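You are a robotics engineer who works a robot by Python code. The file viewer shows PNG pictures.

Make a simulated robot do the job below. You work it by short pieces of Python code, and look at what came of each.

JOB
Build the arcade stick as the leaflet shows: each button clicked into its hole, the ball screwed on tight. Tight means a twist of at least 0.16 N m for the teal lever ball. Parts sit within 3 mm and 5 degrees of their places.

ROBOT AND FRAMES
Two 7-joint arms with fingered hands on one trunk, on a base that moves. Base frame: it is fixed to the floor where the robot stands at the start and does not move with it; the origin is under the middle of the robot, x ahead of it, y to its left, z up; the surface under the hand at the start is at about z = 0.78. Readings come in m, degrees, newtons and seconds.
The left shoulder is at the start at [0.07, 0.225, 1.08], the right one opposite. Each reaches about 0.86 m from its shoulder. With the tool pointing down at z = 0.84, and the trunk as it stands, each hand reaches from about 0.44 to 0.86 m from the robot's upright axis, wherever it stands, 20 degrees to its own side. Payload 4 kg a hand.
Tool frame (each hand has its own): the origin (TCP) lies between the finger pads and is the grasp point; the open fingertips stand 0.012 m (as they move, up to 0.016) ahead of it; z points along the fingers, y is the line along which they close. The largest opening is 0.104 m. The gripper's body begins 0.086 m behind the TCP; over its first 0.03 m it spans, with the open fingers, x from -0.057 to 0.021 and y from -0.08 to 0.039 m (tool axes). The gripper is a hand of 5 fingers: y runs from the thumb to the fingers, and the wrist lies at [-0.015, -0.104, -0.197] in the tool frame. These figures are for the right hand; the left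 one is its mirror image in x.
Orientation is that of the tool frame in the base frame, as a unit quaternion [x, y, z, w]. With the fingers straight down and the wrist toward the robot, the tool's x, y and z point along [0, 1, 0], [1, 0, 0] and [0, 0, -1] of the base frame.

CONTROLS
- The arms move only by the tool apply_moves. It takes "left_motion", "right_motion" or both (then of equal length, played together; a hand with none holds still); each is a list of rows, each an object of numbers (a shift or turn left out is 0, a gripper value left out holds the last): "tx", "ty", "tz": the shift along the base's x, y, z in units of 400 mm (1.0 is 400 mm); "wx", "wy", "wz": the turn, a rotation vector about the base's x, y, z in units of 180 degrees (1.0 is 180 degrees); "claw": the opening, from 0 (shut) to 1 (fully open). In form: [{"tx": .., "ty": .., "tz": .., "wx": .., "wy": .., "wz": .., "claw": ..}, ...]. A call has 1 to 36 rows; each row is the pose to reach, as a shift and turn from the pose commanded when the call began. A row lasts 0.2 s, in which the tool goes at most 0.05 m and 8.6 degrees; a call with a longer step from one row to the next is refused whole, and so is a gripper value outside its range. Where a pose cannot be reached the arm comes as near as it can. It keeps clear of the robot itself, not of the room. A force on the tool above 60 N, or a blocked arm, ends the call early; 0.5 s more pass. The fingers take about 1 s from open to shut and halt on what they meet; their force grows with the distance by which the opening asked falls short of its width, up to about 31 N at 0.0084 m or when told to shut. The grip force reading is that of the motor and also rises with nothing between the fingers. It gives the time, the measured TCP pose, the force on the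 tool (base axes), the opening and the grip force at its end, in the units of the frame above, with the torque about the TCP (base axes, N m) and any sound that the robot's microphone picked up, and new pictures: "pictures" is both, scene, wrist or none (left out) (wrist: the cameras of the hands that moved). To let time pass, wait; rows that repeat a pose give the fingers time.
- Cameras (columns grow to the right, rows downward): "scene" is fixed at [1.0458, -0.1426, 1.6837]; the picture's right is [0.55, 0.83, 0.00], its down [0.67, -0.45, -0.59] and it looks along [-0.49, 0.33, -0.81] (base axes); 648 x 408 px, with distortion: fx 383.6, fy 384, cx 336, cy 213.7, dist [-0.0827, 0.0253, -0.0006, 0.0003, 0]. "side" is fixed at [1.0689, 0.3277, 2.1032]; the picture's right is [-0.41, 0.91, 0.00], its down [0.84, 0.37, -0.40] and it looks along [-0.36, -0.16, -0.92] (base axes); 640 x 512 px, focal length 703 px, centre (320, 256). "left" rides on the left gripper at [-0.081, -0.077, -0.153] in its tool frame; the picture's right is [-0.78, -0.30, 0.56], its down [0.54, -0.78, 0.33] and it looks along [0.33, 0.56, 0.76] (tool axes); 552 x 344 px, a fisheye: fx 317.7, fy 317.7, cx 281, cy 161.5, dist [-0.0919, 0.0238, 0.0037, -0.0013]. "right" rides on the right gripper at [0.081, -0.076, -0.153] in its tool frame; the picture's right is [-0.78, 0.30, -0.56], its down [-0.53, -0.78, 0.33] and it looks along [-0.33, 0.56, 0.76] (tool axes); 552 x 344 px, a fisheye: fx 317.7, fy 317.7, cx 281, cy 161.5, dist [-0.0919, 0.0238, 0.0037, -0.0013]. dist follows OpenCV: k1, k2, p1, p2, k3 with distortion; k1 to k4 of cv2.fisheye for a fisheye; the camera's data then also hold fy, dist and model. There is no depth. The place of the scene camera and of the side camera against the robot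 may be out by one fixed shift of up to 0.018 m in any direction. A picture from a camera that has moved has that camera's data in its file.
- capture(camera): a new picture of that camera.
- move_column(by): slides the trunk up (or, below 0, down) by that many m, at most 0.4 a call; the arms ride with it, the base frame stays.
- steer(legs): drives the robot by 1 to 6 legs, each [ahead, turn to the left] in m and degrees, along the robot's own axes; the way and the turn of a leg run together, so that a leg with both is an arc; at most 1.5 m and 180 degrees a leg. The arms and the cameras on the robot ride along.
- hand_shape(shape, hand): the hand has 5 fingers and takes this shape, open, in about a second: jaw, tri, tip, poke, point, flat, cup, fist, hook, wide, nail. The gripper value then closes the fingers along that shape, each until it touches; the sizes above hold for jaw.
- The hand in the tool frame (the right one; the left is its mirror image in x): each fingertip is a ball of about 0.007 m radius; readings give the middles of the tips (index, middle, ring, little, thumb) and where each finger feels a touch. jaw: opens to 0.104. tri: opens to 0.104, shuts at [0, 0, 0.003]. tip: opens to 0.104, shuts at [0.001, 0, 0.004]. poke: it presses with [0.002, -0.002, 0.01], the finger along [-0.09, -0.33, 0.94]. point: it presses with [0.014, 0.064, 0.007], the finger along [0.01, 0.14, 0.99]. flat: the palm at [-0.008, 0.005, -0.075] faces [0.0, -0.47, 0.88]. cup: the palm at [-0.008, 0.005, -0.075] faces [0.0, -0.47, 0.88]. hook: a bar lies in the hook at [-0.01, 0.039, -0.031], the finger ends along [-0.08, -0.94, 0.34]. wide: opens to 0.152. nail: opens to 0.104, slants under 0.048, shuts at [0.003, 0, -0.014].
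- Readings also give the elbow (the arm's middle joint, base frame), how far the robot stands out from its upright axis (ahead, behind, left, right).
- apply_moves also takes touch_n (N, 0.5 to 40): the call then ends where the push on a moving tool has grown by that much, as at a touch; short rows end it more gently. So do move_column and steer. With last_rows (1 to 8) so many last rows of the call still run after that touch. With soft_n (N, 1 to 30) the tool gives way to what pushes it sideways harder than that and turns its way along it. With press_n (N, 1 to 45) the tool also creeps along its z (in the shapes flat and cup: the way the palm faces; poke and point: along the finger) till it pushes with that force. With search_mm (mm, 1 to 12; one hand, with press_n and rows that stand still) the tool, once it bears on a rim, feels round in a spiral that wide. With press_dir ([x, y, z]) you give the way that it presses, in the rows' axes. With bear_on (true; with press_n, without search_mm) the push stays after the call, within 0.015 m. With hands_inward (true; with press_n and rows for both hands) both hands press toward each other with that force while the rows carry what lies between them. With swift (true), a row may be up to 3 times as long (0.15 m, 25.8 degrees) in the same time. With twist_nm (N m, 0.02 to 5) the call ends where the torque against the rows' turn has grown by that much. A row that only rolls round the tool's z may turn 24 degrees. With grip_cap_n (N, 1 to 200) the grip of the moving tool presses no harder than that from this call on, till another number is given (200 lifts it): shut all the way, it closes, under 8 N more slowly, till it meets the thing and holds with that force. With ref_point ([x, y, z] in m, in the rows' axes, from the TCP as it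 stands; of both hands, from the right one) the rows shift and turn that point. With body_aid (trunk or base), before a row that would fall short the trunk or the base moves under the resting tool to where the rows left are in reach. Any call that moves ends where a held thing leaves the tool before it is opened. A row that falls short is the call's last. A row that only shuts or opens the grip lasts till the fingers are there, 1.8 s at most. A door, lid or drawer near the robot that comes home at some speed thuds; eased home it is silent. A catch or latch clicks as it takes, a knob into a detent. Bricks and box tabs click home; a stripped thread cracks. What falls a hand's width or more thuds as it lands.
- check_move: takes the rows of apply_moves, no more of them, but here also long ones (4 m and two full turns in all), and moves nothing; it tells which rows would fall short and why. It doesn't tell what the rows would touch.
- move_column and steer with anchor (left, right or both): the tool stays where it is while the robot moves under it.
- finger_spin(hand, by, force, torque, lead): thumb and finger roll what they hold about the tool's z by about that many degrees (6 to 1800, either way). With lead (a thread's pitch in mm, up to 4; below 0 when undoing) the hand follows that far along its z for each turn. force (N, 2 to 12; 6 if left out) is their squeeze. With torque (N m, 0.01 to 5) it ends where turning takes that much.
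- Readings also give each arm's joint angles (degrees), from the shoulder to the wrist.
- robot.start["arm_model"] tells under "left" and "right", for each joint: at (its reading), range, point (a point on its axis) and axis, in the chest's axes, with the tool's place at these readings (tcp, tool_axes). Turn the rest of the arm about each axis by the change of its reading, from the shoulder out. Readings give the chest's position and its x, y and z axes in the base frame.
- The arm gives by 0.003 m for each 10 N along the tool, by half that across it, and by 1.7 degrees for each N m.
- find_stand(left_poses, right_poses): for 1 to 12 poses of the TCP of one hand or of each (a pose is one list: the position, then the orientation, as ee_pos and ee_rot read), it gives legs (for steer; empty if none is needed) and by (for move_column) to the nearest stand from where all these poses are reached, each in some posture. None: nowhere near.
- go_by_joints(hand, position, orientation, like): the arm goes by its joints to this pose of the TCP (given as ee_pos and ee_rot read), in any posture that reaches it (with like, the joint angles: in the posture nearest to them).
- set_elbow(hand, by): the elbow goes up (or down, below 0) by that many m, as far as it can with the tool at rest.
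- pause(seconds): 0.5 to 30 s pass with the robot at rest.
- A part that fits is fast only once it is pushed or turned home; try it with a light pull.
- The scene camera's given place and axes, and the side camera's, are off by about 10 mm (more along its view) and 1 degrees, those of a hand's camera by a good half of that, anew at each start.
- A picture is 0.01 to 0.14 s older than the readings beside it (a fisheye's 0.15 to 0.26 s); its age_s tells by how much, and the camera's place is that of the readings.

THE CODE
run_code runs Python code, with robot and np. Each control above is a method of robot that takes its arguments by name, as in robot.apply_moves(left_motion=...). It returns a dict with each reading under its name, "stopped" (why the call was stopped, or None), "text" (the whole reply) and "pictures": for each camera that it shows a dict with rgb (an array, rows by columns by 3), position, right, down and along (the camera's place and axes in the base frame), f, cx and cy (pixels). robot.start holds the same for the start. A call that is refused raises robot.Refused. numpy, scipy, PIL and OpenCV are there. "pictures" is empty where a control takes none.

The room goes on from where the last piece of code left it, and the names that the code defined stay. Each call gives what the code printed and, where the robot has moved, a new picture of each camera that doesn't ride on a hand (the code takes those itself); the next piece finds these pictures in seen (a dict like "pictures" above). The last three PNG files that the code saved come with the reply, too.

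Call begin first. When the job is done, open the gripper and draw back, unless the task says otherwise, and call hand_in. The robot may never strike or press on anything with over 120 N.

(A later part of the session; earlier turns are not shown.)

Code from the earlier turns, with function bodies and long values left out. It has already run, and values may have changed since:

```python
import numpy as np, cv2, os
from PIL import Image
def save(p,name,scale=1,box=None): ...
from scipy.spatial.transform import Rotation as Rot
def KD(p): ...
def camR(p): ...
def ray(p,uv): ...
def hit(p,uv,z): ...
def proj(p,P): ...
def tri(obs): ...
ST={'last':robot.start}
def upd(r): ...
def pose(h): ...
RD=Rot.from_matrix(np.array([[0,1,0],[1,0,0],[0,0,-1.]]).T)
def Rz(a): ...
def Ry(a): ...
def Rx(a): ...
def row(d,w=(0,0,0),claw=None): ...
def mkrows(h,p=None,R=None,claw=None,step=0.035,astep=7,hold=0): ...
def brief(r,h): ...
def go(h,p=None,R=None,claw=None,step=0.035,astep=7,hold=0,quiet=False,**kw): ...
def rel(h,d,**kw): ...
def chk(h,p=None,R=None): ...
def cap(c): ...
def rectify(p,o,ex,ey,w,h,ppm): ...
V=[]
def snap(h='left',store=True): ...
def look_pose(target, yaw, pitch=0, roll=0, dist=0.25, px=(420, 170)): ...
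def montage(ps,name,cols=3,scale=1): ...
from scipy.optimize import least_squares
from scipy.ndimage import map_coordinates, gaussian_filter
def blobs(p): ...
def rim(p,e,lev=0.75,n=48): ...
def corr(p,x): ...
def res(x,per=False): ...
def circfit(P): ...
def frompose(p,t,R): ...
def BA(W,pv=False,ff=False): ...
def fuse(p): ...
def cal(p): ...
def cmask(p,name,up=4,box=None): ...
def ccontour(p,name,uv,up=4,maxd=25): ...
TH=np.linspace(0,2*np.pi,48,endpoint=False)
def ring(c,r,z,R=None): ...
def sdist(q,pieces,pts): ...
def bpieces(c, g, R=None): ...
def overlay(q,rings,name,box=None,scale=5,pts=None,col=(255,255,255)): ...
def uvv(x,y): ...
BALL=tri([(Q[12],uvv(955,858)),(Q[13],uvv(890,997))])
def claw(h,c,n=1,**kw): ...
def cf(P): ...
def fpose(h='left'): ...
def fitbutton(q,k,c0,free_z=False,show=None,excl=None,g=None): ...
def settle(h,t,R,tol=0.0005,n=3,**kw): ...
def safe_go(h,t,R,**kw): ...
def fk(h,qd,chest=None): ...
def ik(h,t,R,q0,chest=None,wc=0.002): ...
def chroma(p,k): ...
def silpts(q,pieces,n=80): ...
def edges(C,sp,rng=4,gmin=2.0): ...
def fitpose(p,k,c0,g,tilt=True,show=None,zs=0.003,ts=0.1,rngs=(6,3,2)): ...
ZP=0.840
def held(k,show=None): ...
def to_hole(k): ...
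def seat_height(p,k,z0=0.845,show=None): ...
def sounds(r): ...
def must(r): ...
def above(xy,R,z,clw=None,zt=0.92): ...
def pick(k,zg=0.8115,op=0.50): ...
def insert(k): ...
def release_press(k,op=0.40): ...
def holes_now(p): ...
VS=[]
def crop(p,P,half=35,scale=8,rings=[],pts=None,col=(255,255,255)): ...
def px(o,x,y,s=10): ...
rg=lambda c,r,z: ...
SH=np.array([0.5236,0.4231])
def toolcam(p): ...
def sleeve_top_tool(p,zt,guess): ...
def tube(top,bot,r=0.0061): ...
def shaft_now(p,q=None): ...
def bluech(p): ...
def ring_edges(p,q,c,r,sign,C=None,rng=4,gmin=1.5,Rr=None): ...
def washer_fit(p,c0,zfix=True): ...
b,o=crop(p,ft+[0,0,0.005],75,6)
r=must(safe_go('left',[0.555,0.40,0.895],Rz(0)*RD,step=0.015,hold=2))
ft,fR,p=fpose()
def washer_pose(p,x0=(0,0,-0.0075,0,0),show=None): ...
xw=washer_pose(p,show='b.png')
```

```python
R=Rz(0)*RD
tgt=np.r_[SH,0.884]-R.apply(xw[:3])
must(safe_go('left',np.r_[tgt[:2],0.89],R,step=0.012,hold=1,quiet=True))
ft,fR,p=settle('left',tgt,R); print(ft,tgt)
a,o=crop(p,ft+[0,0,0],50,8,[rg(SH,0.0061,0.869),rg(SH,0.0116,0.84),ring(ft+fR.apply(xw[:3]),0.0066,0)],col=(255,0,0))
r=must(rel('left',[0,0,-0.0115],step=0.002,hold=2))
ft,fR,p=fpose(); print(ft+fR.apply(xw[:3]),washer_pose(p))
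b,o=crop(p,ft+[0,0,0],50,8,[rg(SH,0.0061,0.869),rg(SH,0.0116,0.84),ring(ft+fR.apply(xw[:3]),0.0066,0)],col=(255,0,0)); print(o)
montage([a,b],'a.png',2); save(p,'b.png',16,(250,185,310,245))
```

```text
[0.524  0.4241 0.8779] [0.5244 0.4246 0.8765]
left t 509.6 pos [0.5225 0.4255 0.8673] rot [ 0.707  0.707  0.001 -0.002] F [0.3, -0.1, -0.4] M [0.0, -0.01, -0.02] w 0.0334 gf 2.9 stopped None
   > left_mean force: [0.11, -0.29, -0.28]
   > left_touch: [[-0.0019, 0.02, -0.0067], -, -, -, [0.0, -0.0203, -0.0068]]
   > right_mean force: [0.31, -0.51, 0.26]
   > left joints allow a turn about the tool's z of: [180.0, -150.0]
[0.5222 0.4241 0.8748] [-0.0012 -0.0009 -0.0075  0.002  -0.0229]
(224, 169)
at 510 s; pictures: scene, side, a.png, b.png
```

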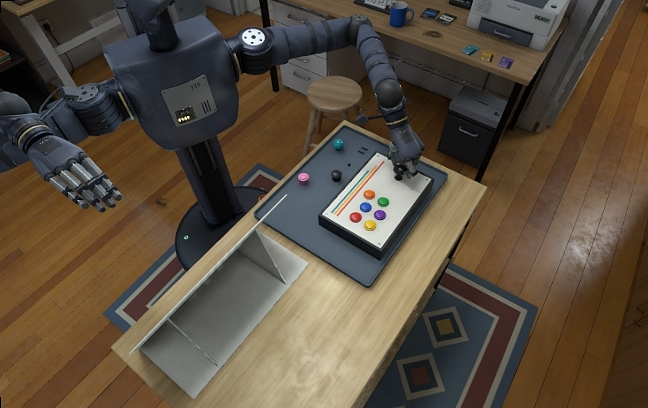

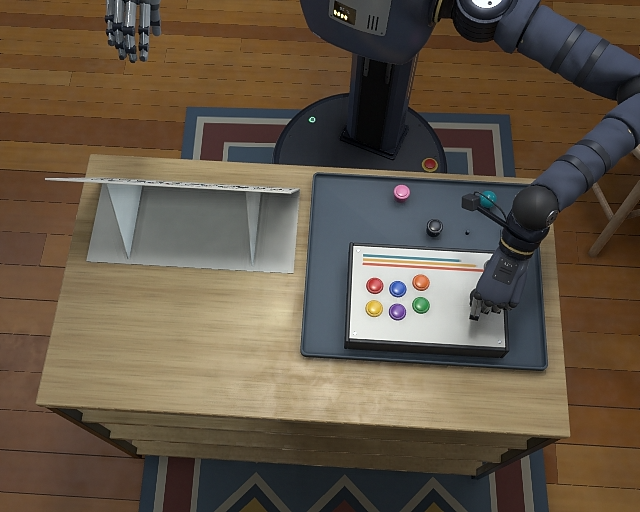

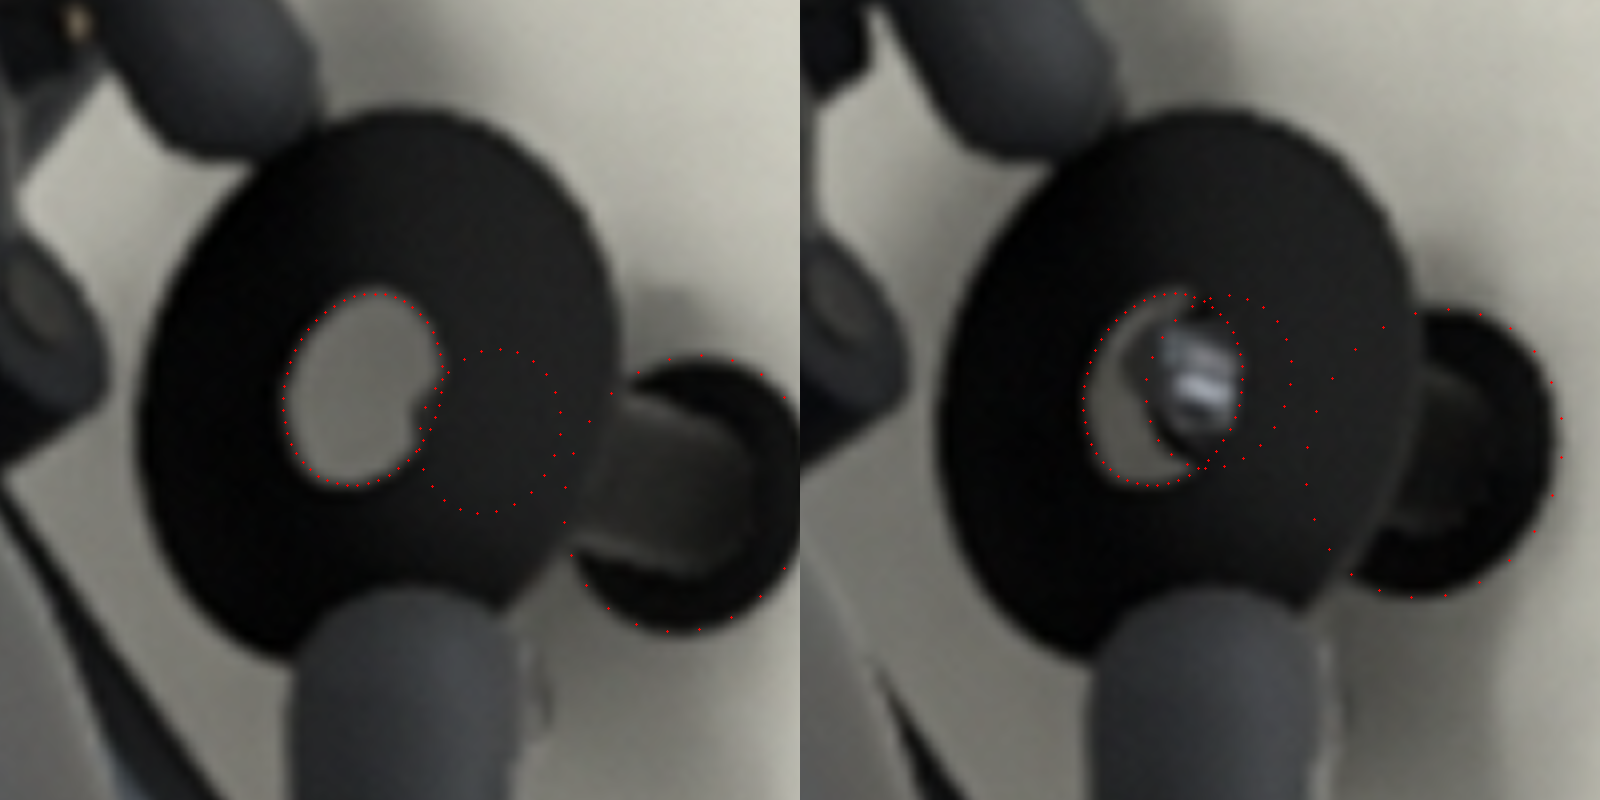

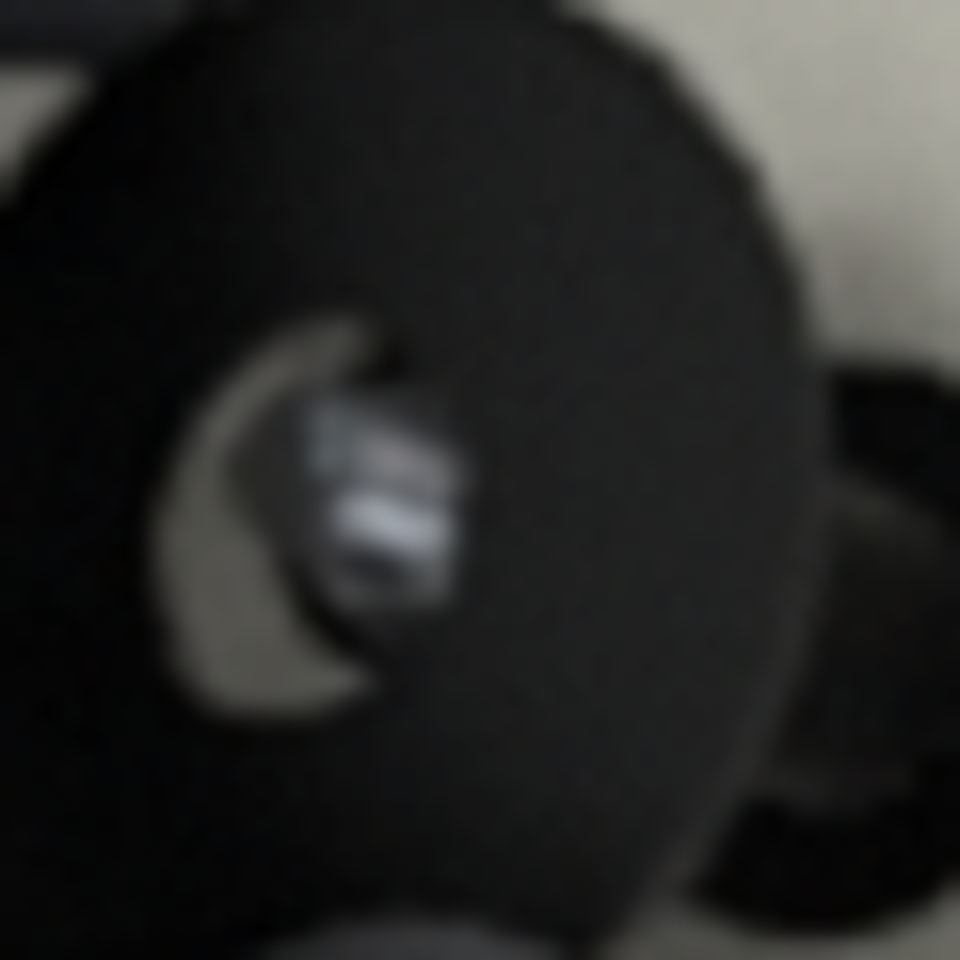

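```python
def shaft_arc(p):
    q=cal(p); C=gaussian_filter(p['rgb'].astype(float).mean(2),0.4); c=np.r_[SH,ZP]
    for rng in(4,2):
        E=ring_edges(p,q,c,0.0115,-1,C,rng,15); P=hit(q,E,ZP)
        s=least_squares(lambda x:(np.linalg.norm(P[:,:2]-x[:2],axis=1)-0.0115)*1000,c[:2],loss='cauchy',f_scale=0.2,x_scale=0.001); c[:2]=s.x
    return c[:2],len(E)
print([shaft_arc(pp) for pp in VS])
upd(robot.apply_moves(left_motion=[row((0.0012,-0.0008,-0.0025))]*3))
for i in range(4):
    ft,fR,p=fpose(); c,n=shaft_arc(p); w=ft+fR.apply(xw[:3]); d=c-w[:2]; print(n,c,w,d*1000,(SH-w[:2])*1000)
    if np.linalg.norm(d)<0.00035 or i==3: break
    upd(robot.apply_moves(left_motion=[row((d[0]*.7,d[1]*.7,0))]*3))
b,o=crop(p,ft+[0,0,0],50,9,[rg(c,0.0061,0.869),rg(c,0.0116,0.84),ring(ft+fR.apply(xw[:3]),0.0066,0)],col=(255,0,0)); Image.fromarray(b).save('a.png')
save(p,'b.png',16,(250,185,310,245))
```

```text
[(array([0.5234, 0.4232]), 45), (array([0.5238, 0.4229]), 44), (array([0.5238, 0.4234]), 44), (array([0.5235, 0.4231]), 43)]
29 [0.5238 0.4238] [0.5243 0.4236 0.8725] [-0.4459  0.2433] [-0.6875 -0.4979]
28 [0.5239 0.4237] [0.5243 0.4236 0.8725] [-0.4144  0.1049] [-0.683  -0.5045]
27 [0.5234 0.4228] [0.5236 0.4222 0.8717] [-0.1767  0.6923] [0.0211 0.9482]
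27 [0.5234 0.4227] [0.5236 0.4221 0.8717] [-0.2082  0.6881] [0.0175 1.0428]
at 515 s; pictures: scene, side, a.png, b.png
```

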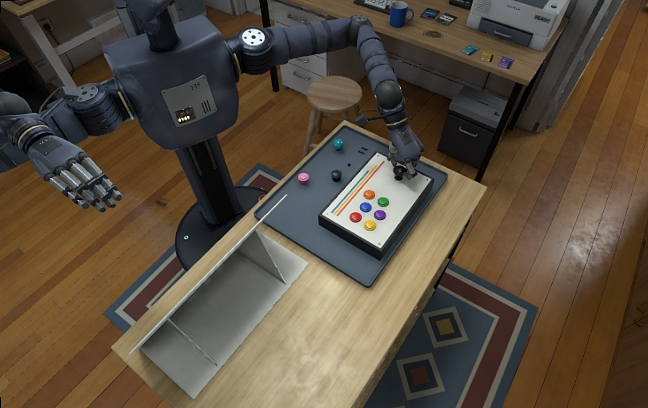

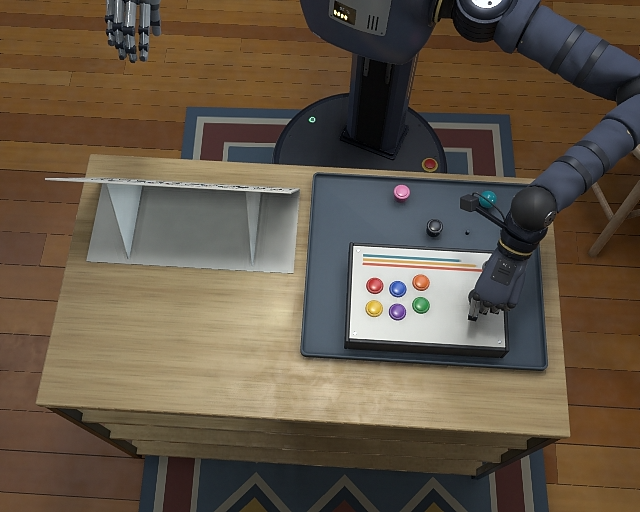

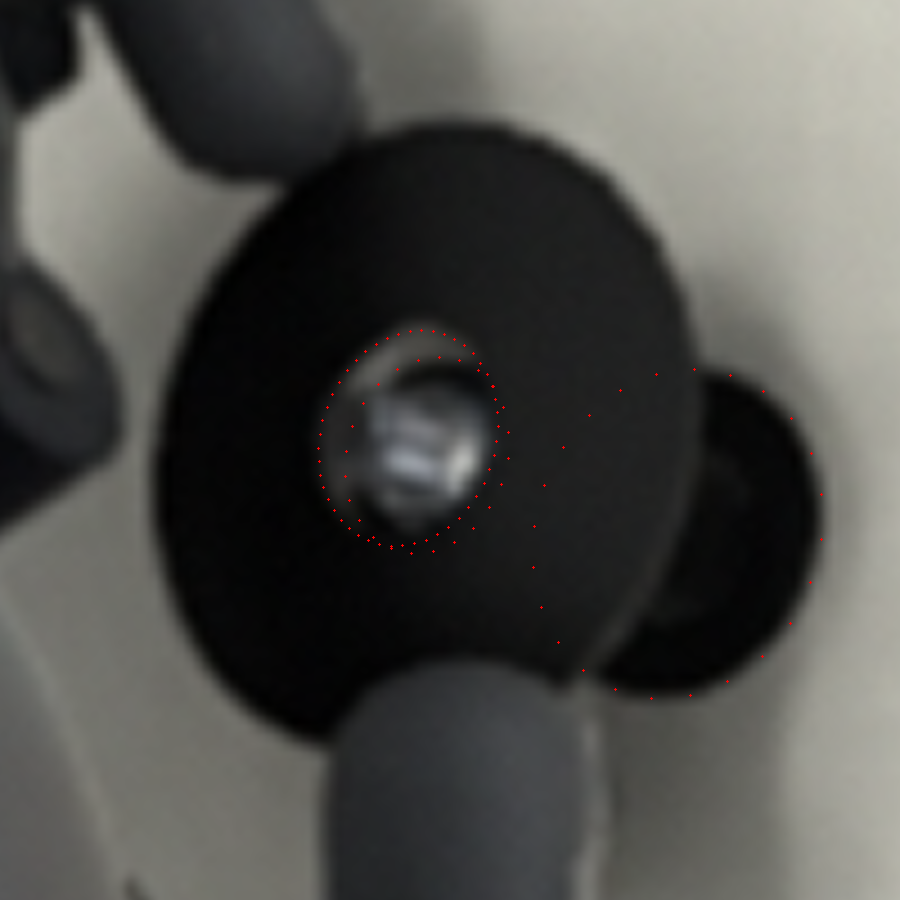

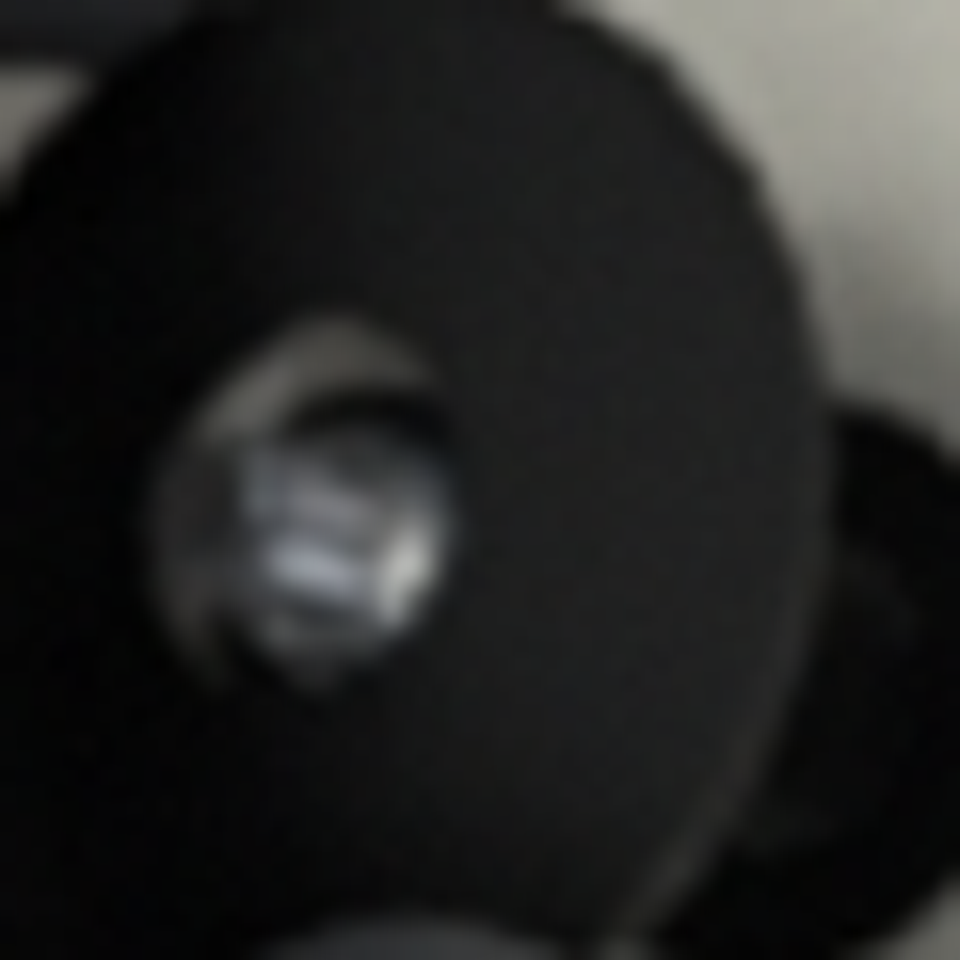

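```python
ims=[]; d=np.array([-0.0005,0.0004])
for i in range(7):
    r=upd(robot.apply_moves(left_motion=[row((d[0]*.6,d[1]*.6,-0.001))]*3))
    ft,fR,p=fpose(); c,n=shaft_arc(p); w=ft+fR.apply(xw[:3]); d=(c+[-0.0002,0.0001]-w[:2]).clip(-0.0007,0.0007); xx=washer_pose(p)
    print(i,w,d*1000,r['left_mean force'],(xx[:3]*1000).round(1),np.degrees(xx[3:]).round(1),r['stopped'])
    ims.append(cv2.resize(p['rgb'][170:275,230:335],None,fx=4,fy=4,interpolation=cv2.INTER_CUBIC))
    if abs(np.degrees(xx[4]))>6 or r['left_mean force'][2]>0.9 or r['stopped']: break
montage(ims,'a.png',4)
```

```text
0 [0.5233 0.4227 0.8712] [0.2396 0.0386] [-0.55, -0.23, 0.17] [-1.  -0.5 -7.5] [ 1.3 -1.7] None
1 [0.5227 0.4224 0.8698] [0.4598 0.3319] [-0.07, 0.09, 0.09] [-0.2 -0.6 -7.5] [ 0.3 -5. ] None
2 [0.5237 0.424  0.8694] [-0.3613 -0.5392] [0.01, 0.3, -0.2] [-0.7 -0.2 -7.5] [ 2.  -2.8] None
3 [0.5231 0.4222 0.8674] [-0.1235 -0.2056] [0.05, -0.33, 0.01] [-1.1  1.  -7.5] [ 7.  -0.8] None
4 [0.5237 0.4237 0.8666] [-0.0624 -0.1877] [-0.47, 0.19, -0.38] [-1.9 -1.  -7.5] [-0.1  1.1] None
5 [0.5237 0.4237 0.8667] [-0.0339 -0.1798] [-0.02, 0.01, 0.14] [-1.6 -1.2 -7.5] [-0.8  0.1] None
6 [0.5237 0.4233 0.8656] [-0.0975 -0.1493] [-0.17, -0.6, 0.27] [-1.4 -1.  -7.5] [-0.2 -0.5] None
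at 524 s; pictures: scene, side, a.png
```

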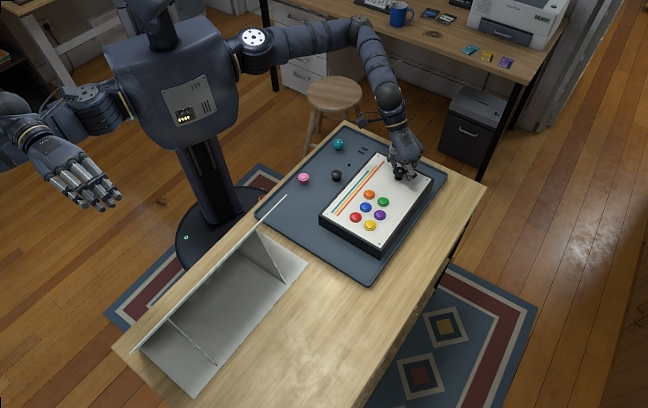

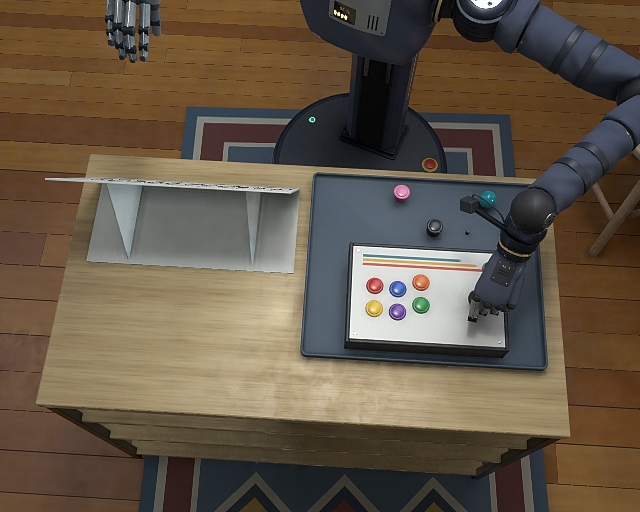

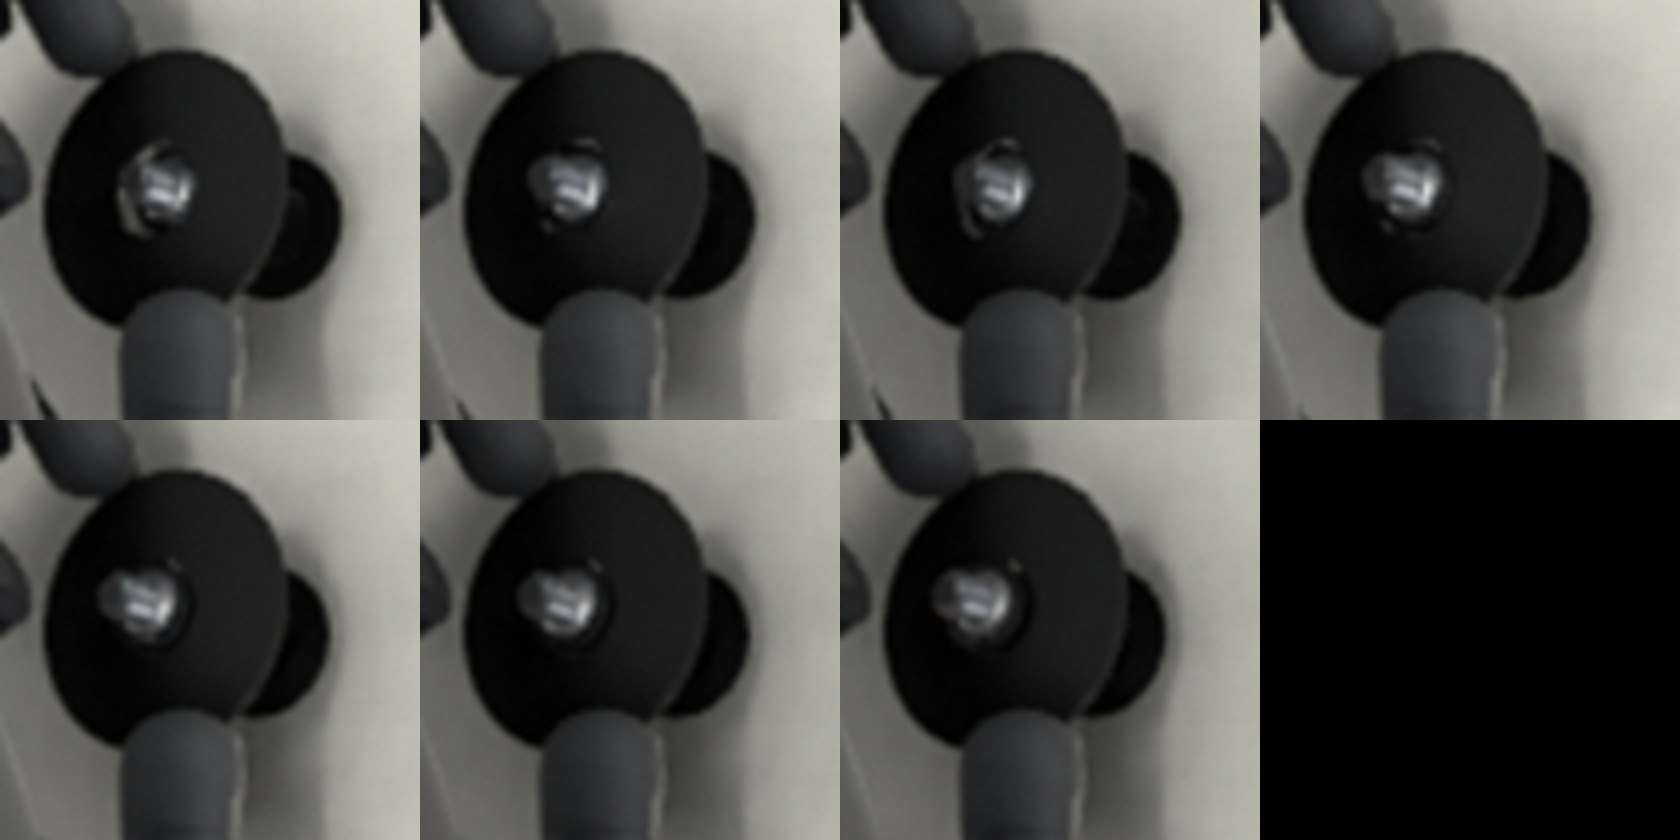

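```python
ims=[]
for i in range(13):
    r=upd(robot.apply_moves(left_motion=[row((0,0,-0.002))]*3))
    ft,fR,p=fpose(); w=ft+fR.apply(xw[:3]); tc=ST['last'].get('left_touch')
    print(i,w,r['left_mean force'],tc,r['stopped'])
    ims.append(cv2.resize(p['rgb'][170:275,215:335],None,fx=3,fy=3,interpolation=cv2.INTER_CUBIC))
    if tc is None or tc[1] is not None or tc[2] is not None or r['left_mean force'][2]>1.0 or r['stopped'] or w[2]<0.8425: break
montage(ims,'a.png',4)
```

```text
0 [0.5241 0.4228 0.8634] [-0.09, -0.14, -0.31] [[-0.0018, 0.0197, -0.0075], None, None, None, [0.0001, -0.0206, -0.0063]] None
1 [0.5235 0.4235 0.8616] [-0.32, -0.17, -0.3] [[-0.0023, 0.0199, -0.0074], None, None, None, [-0.0006, -0.0202, -0.0064]] None
2 [0.5243 0.4238 0.8599] [0.24, -0.2, -0.17] [[-0.0022, 0.0201, -0.0069], None, None, None, [-0.0003, -0.0199, -0.0062]] None
3 [0.5241 0.4238 0.8578] [-0.03, -0.07, 0.29] [[-0.0019, 0.0207, -0.007], None, None, None, [0.0004, -0.0204, -0.0064]] None
4 [0.5242 0.4228 0.856 ] [-0.02, 0.08, 0.38] [[-0.0018, 0.0199, -0.0066], None, None, None, [-0.0004, -0.0196, -0.007]] None
5 [0.5227 0.4233 0.8537] [0.55, -0.22, -0.02] [[-0.002, 0.0201, -0.0067], None, None, None, [0.0003, -0.0198, -0.0065]] None
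6 [0.5245 0.4236 0.8516] [0.34, 0.32, -0.06] [[-0.0025, 0.02, -0.0071], None, None, None, [-0.0005, -0.0203, -0.0063]] None
7 [0.5242 0.424  0.849 ] [0.01, 0.12, 0.04] [[-0.0015, 0.0199, -0.0072], None, None, None, [0.0008, -0.0202, -0.007]] None
8 [0.5241 0.4234 0.8468] [0.27, 0.32, -0.23] [[-0.0021, 0.0198, -0.0075], None, None, None, [0.0, -0.0196, -0.0066]] None
9 [0.524  0.4241 0.8454] [-0.26, 0.3, 0.72] [[-0.0019, 0.0201, -0.0074], [0.0044, -0.0016, -0.0315], None, None, [0.0002, -0.0199, -0.007]] None
at 537 s; pictures: scene, side, a.png
```

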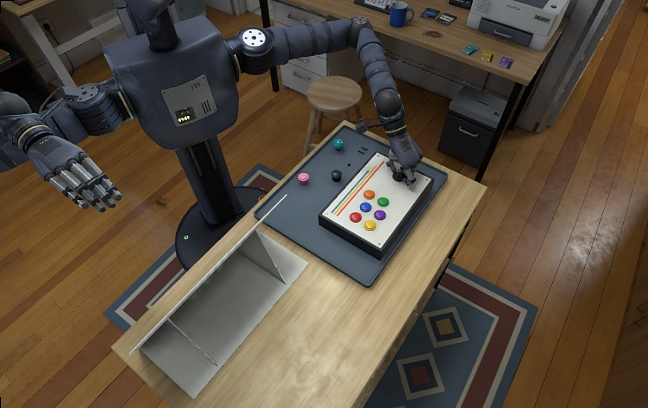

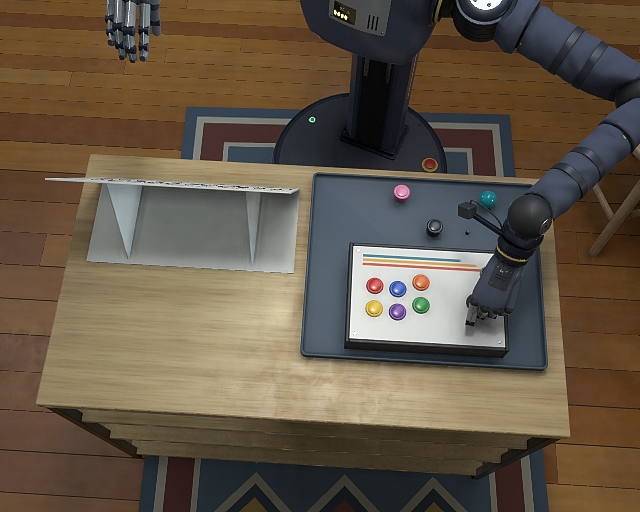

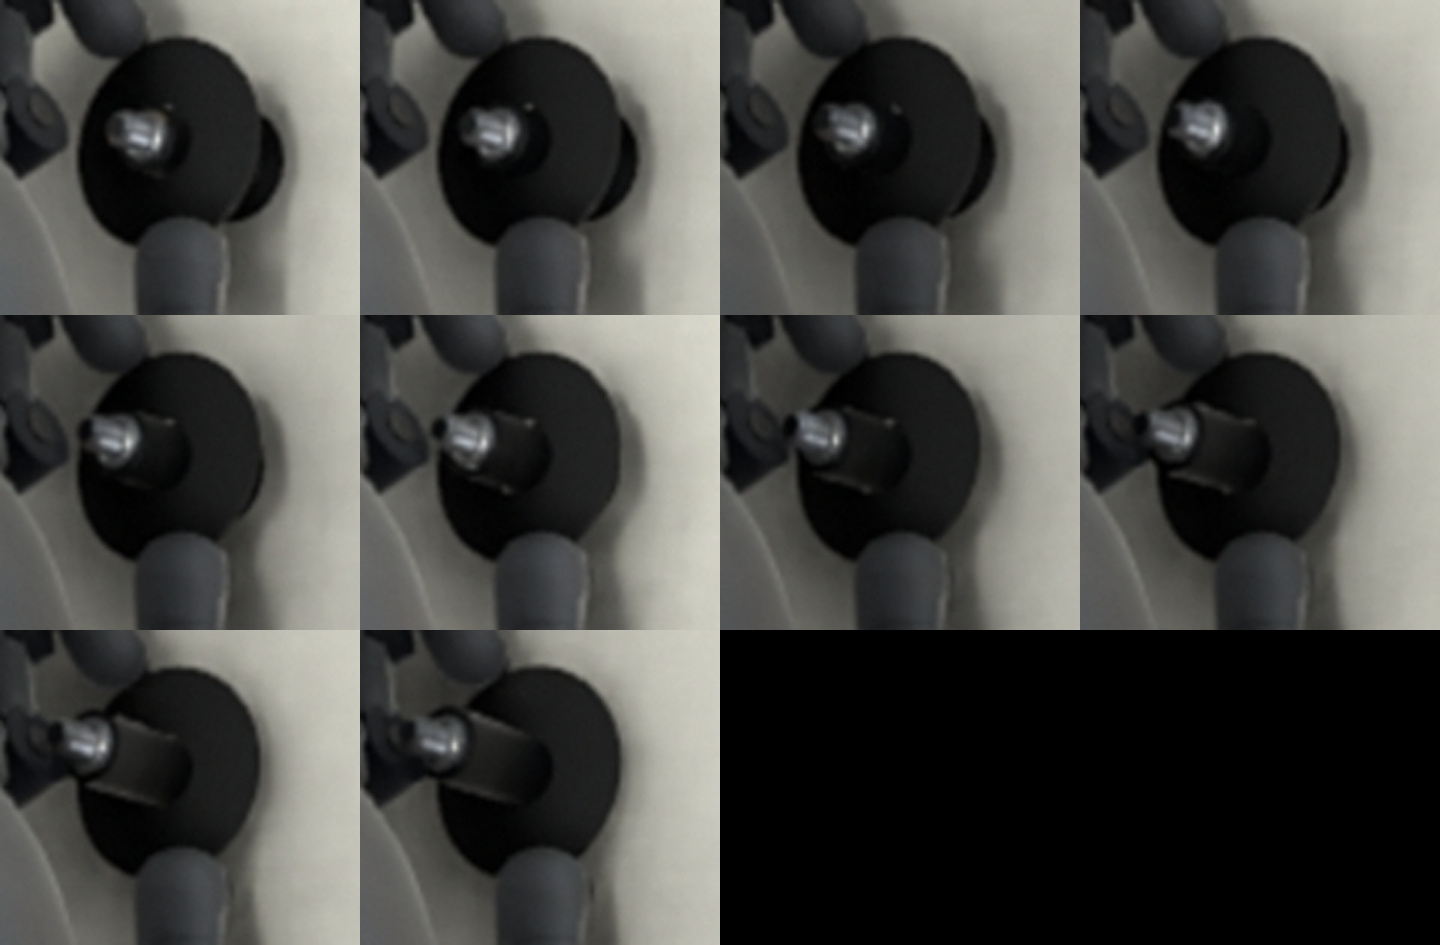

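```python
upd(robot.apply_moves(left_motion=[row((0,0,0.002))]*2))
r=claw('left',0.44,2); brief(r,'left')
must(rel('left',[0,0,0.06],step=0.008,quiet=True,hold=1))
ft,fR,p=fpose(); b,o=crop(p,np.r_[SH,0.85],45,10,[rg(SH,0.02,0.8415),rg(SH,0.0061,0.869)],col=(255,0,0)); Image.fromarray(b).save('a.png')
```

```text
left t 538.5 pos [0.5253 0.4268 0.8389] rot [ 0.707  0.707  0.001 -0.001] F [0.3, 0.9, 0.1] M [-0.02, 0.0, -0.03] w 0.0443 gf 0.1 stopped None
   > left_mean force: [0.09, 0.46, 0.14]
   > left_touch: [-, [0.0027, 0.0001, -0.0294], -, -, -]
   > right_mean force: [-0.12, 0.16, 0.05]
   > left joints allow a turn about the tool's z of: [180.0, -150.0]
at 541 s; pictures: scene, side, a.png
```

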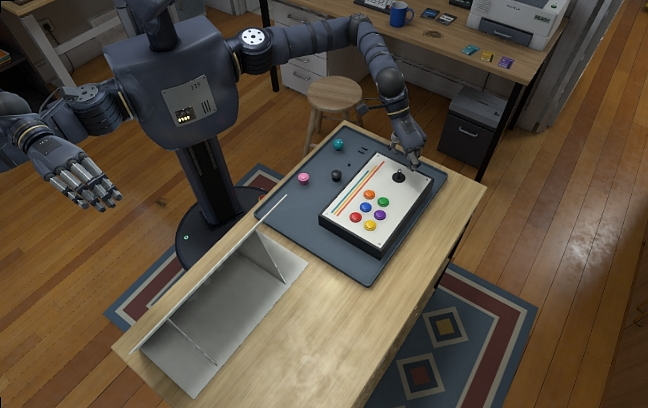

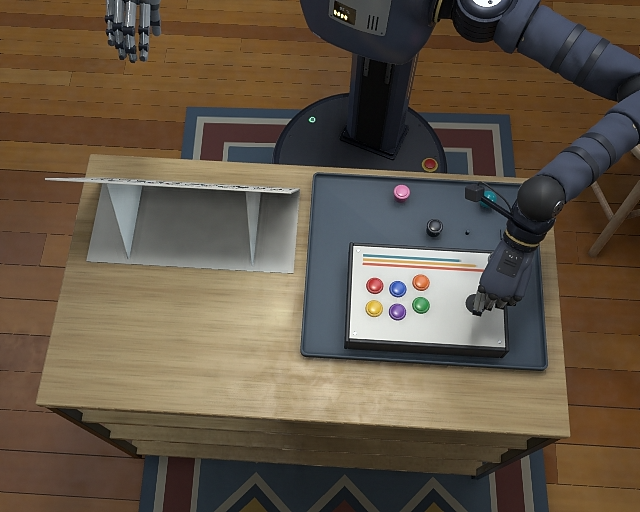

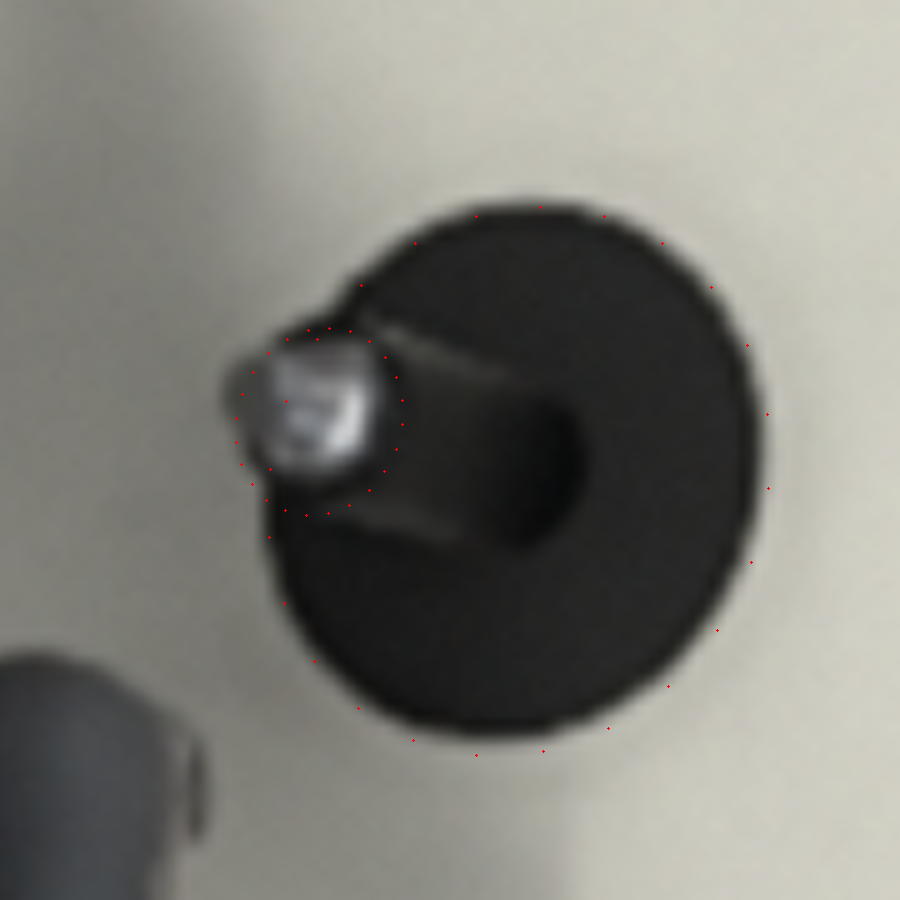

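```python
must(safe_go('left',np.r_[SH,0.91],RD,quiet=True))
upd(robot.hand_shape(shape='tri',hand='left')); r=claw('left',0.19,2); print(r['left_width'],r['left_fingertips'])
ft,fR,p=settle('left',np.r_[SH,0.895],RD)
r=rel('left',np.r_[SH,0.858]-ft,step=0.004,touch_n=3.5,hold=2); print(r.get('left_touch'))
if r['stopped'] is None:
  for i in range(10):
    r=upd(robot.apply_moves(left_motion=[row((0,0,-0.001))]*3))
    print(i,r['left_ee_pos'],r['left_mean force'],sounds(r),r.get('left_touch'),r['stopped'])
    if np.linalg.norm(r['left_mean force'])>5.5 or r['stopped']: break
must(rel('left',[0,0,0.07],step=0.008,quiet=True))
BL=BALL[0].copy()
for y in(-50,-60,-70,-80):
    for z in(0.81,0.90):
        qq,e,mg=ik('left',np.r_[BL[:2],z],Rz(y)*RD,np.array((50,90,-60,120,90,-50,-20.))); print(y,z,qq.round(0),round(e,4),round(mg))
```

```text
0.0174 [[-0.0088, 0.0162, 0.0049], [0.009, 0.0165, 0.0037], [0.0248, -0.0072, -0.0559], [0.0353, -0.0081, -0.0618], [0.0006, -0.0172, 0.003]]
left t 550.2 pos [0.5251 0.4218 0.8588] rot [0.707 0.708 0.001 0.   ] F [-0.3, 0.1, 0.8] M [0.0, 0.02, 0.01] w 0.0171 gf 0.0 stopped None
   > left_mean force: [0.54, 0.3, -0.41]
   > right_mean force: [0.09, 0.18, -0.23]
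   > left joints allow a turn about the tool's z of: [180.0, -150.0]
None
0 [0.5252, 0.4217, 0.8575] [-0.21, -0.08, 0.11] [] None None
1 [0.5252, 0.4216, 0.8576] [0.07, 0.21, -0.2] [] None None
2 [0.5234, 0.4227, 0.8551] [0.09, -0.13, -0.02] [] None None
3 [0.5247, 0.4229, 0.8544] [-0.14, -0.16, -0.06] [] None None
4 [0.5243, 0.4226, 0.8544] [0.43, -0.17, 0.18] [] None None
5 [0.5239, 0.4214, 0.8523] [0.32, 0.42, 1.5] [] [None, [0.0128, 0.0146, 0.0114], None, None, None] None
6 [0.5245, 0.4216, 0.8528] [0.11, -0.18, 0.93] [] [None, [0.013, 0.0138, 0.0108], None, None, [-0.0006, -0.0187, 0.0116]] None
7 [0.5234, 0.4216, 0.8529] [0.19, -0.43, 3.65] [] [None, [0.0122, 0.0147, 0.011], None, None, [0.0014, -0.0198, 0.011]] None
8 [0.5238, 0.4225, 0.852] [0.24, 0.23, 3.58] [] [[-0.0056, 0.0181, 0.0103], [0.0125, 0.0132, 0.0109], None, None, [0.0018, -0.0194, 0.0111]] None
9 [0.5241, 0.4223, 0.8521] [-0.86, -0.17, 5.66] [] [[-0.0064, 0.0173, 0.0111], [0.0127, 0.0121, 0.0111], None, None, [-0.0007, -0.0187, 0.0111]] None
Traceback (most recent call last):
  File "code64", line 11, in <module>
    must(rel('left',[0,0,0.07],step=0.008,quiet=True))
    ~~~~^^^^^^^^^^^^^^^^^^^^^^^^^^^^^^^^^^^^^^^^^^^^^^
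  File "code31", line 3, in must
    if r['stopped'] or 'out of reach' in r['text']: raise RuntimeError(r['text'])
                                                    ^^^^^^^^^^^^^^^^^^^^^^^^^^^^^
RuntimeError: time: 559.9
left_ee_pos: [0.5241, 0.4218, 0.8703]
left_ee_rot: [0.707, 0.708, 0.0, 0.0]
left_wrist_force: [-0.5, 0.1, -0.9]
left_moment: [-0.02, 0.01, -0.03]
left_width: 0.0206
left_grip_force: 0.0
left_shape: tri
left_fingertips: [[-0.0085, 0.0171, 0.003], [0.0086, 0.0163, 0.0037], [0.0243, -0.0071, -0.0557], [0.0375, -0.0079, -0.062], [0.0, -0.0182, 0.0036]]
left_joint angles: [70.9, 82.6, -72.7, 108.1, 69.2, -56.2, 30.7]
left_elbow: [0.1282, 0.5499, 1.0656]
right_ee_pos: [0.4403, -0.2575, 1.1503]
right_ee_rot: [0.547, 0.797, 0.213, 0.145]
right_wrist_force: [-0.5, -0.5, 0.2]
right_moment: [-0.01, 0.01, -0.01]
right_width: 0.1036
right_grip_force: 0.1
right_shape: jaw
right_fingertips: [[0.006, 0.0585, 0.0029], [-0.0106, 0.059, 0.0036], [-0.0275, 0.0587, -0.0002], [-0.0428, 0.0568, -0.019], [0.0005, -0.0594, 0.0025]]
right_joint angles: [88.1, 83.8, -43.5, 132.6, -94.3, 65.1, -145.0]
right_elbow: [0.1201, -0.553, 1.0958]
left joints allow a turn about the tool's z of: [180.0, -150.0]
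trunk travel left (down, up): [-0.578, 0.362]
robot x, y, heading: [0.0009, -0.0018, 0.2]
stands out: [0.58, 0.27, 0.615, 0.623]
chest position: [-0.0006, 0.0006, 1.0859]
chest axes: [[1.0, 0.0, -0.0001], [0.0, 1.0, -0.0001], [0.0001, 0.0001, 1.0]]
stopped in row 4 (left hand): the held thing left the tool; the commanded pose is now the measured one
at 560 s; pictures: scene, side
```

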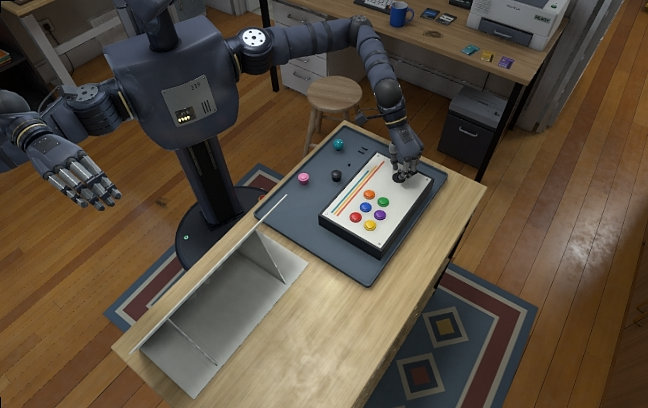

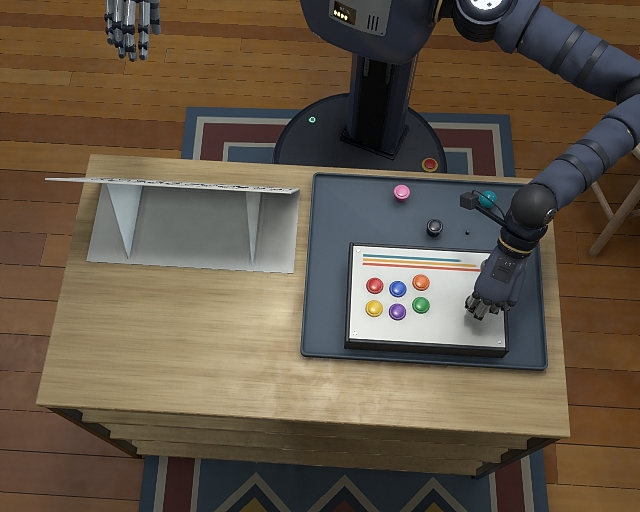

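```python
must(rel('left',[0,0,0.05],step=0.008,quiet=True))
claw('left',0.55)
ft,fR,p=fpose(); b,o=crop(p,np.r_[SH,0.85],45,10,[rg(SH,0.02,0.8415),rg(SH,0.0061,0.869)],col=(255,0,0)); Image.fromarray(b).save('a.png')
BL=BALL[0].copy()
for y in(-40,-50,-60,-70,-80):
    for z in(0.81,0.90):
        qq,e,mg=ik('left',np.r_[BL[:2],z],Rz(y)*RD,np.array((50,90,-60,120,90,-50,-20.))); print(y,z,qq.round(0),round(e,4),round(mg))
for y in(-60,-70): chk('left',np.r_[BL[:2],0.90],Rz(y)*RD); chk('left',np.r_[BL[:2],0.81],Rz(y)*RD)
```

```text
-40 0.81 [ 59. 118. -88. 136. 107. -29. -39.] 0.0002 8
-40 0.9 [ 85. 122. -84. 138. 111. -57. -30.] 0.0003 6
-50 0.81 [ 65. 116. -90. 132. 114. -38. -52.] 0.0002 12
-50 0.9 [ 86. 120. -84. 134. 117. -61. -41.] 0.0002 10
-60 0.81 [ 68. 113. -91. 129. 119. -45. -63.] 0.0001 15
-60 0.9 [ 85. 117. -83. 131. 121. -65. -52.] 0.0002 13
-70 0.81 [ 68. 110. -89. 126. 122. -52. -72.] 0.0001 18
-70 0.9 [ 82. 113. -81. 128. 125. -69. -61.] 0.0001 16
-80 0.81 [ 65. 107. -86. 124. 124. -58. -81.] 0.0001 20
-80 0.9 [ 78. 110. -78. 125. 128. -73. -70.] 0.0001 19
every row is in reach
left fingertips at the last pose, as now bent (base frame): [[0.296, 0.336, 0.896], [0.312, 0.345, 0.896], [0.304, 0.39, 0.955], [0.314, 0.397, 0.962], [0.267, 0.404, 0.897]]
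every row is in reach
left fingertips at the last pose, as now bent (base frame): [[0.296, 0.336, 0.806], [0.312, 0.345, 0.806], [0.304, 0.39, 0.865], [0.314, 0.397, 0.872], [0.267, 0.404, 0.807]]
every row is in reach
left fingertips at the last pose, as now bent (base frame): [[0.29, 0.335, 0.896], [0.306, 0.341, 0.896], [0.307, 0.387, 0.955], [0.318, 0.392, 0.962], [0.273, 0.406, 0.897]]
every row is in reach
left fingertips at the last pose, as now bent (base frame): [[0.29, 0.335, 0.806], [0.306, 0.341, 0.806], [0.307, 0.387, 0.865], [0.318, 0.392, 0.872], [0.273, 0.406, 0.807]]
at 563 s; pictures: scene, side, a.png
```

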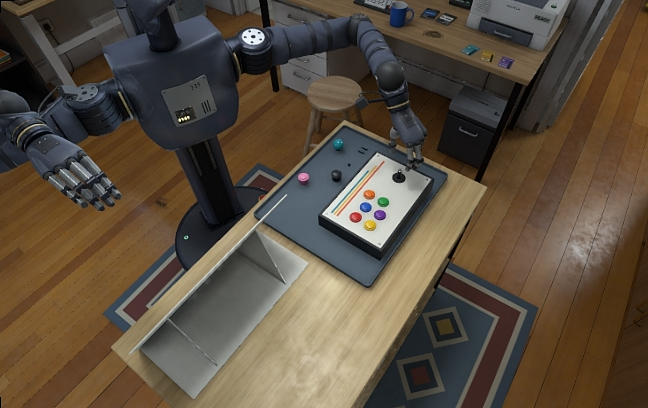

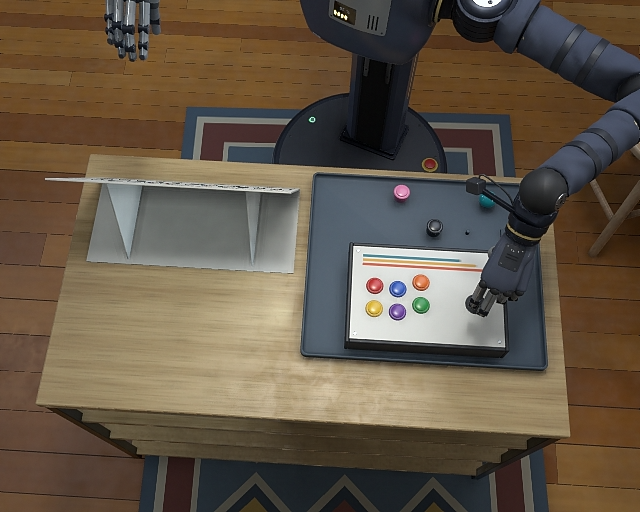

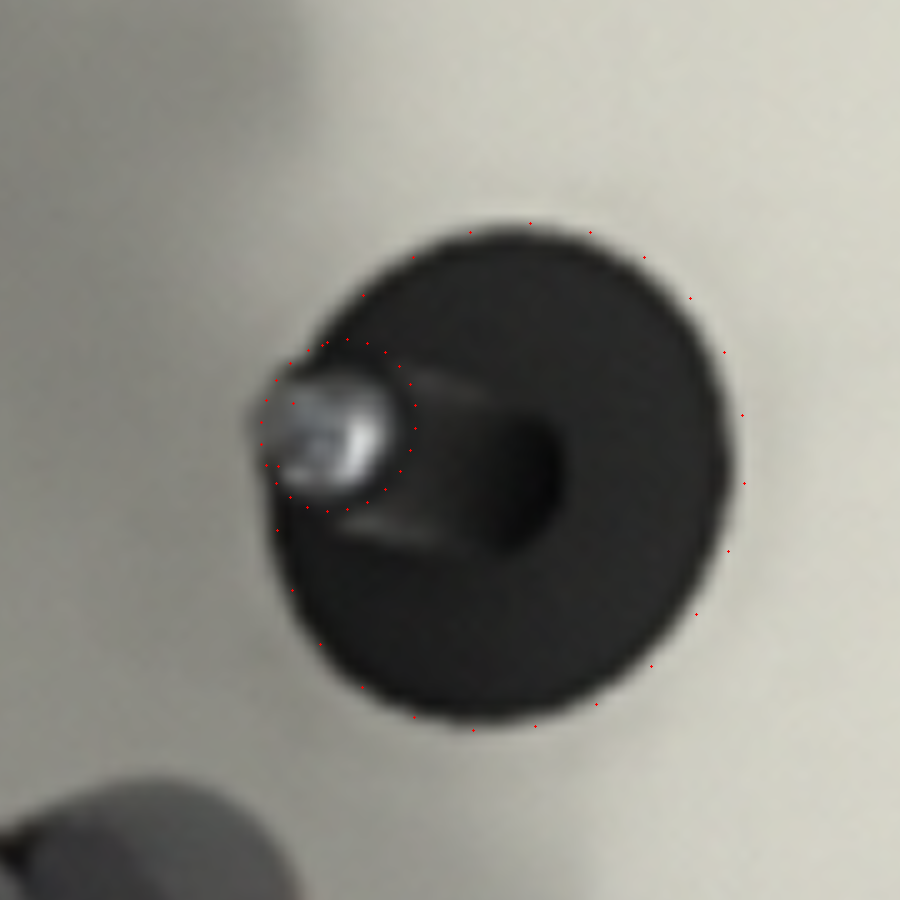

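```python
VB=[]
must(safe_go('left',[0.33,0.39,0.92],Rz(-45)*RD,quiet=True))
for y,z in((-40,0.865),(-90,0.865),(-62,0.855)):
    R=Rz(y)*RD
    must(safe_go('left',np.r_[BL[:2]+R.apply([0.004,0,0])[:2],z],R,quiet=True,hold=1)); VB.append(snap(store=False))
def sph_ring(q,c,r):
    v=np.array(c)-q['position']; D=np.linalg.norm(v); n=v/D; a=np.cross(n,[0.3,0.5,0.1]); a/=np.linalg.norm(a); b=np.cross(n,a)
    cc=q['position']+n*(D-r*r/D); rr=r*np.sqrt(1-r*r/D/D)
    return cc+rr*(np.outer(np.cos(TH),a)+np.outer(np.sin(TH),b))
def sph_edges(p,q,c,r,rng=4,gmin=1.0):
    uv=proj(q,sph_ring(q,c,r)); nn=uv-uv.mean(0); nn/=np.linalg.norm(nn,axis=1,keepdims=True)
    return edges(chroma(p,'teal'),np.c_[uv,nn],rng,gmin)
def sph_res(q,E,c,r):
    d=ray(q,E); v=np.array(c)-q['position']; return (np.linalg.norm(np.cross(d,v),axis=1)-r)*1000
vs=VB+[V[12],V[13]]; qs=[cal(p) for p in vs]; x=np.r_[BL,0.0175]
for rng in(5,3):
    Es=[sph_edges(p,q,x[:3],x[3],rng) for p,q in zip(vs,qs)]
    s=least_squares(lambda x:np.concatenate([sph_res(q,E,x[:3],x[3]) for q,E in zip(qs,Es)]),x,loss='soft_l1',f_scale=0.3,x_scale=.001); x=s.x; print(x,np.std(s.fun))
BL=x[:3].copy(); RB=x[3]
montage([crop(p,BL,35,8,[sph_ring(q,BL,RB)],E)[0] for p,q,E in zip(vs,qs,Es)],'a.png',3)
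```

```text
[0.2841 0.3726 0.8115 0.0173] 0.5582925515178316
[0.2841 0.3726 0.8115 0.0173] 0.5212865049925027
at 571 s; pictures: scene, side, a.png
```

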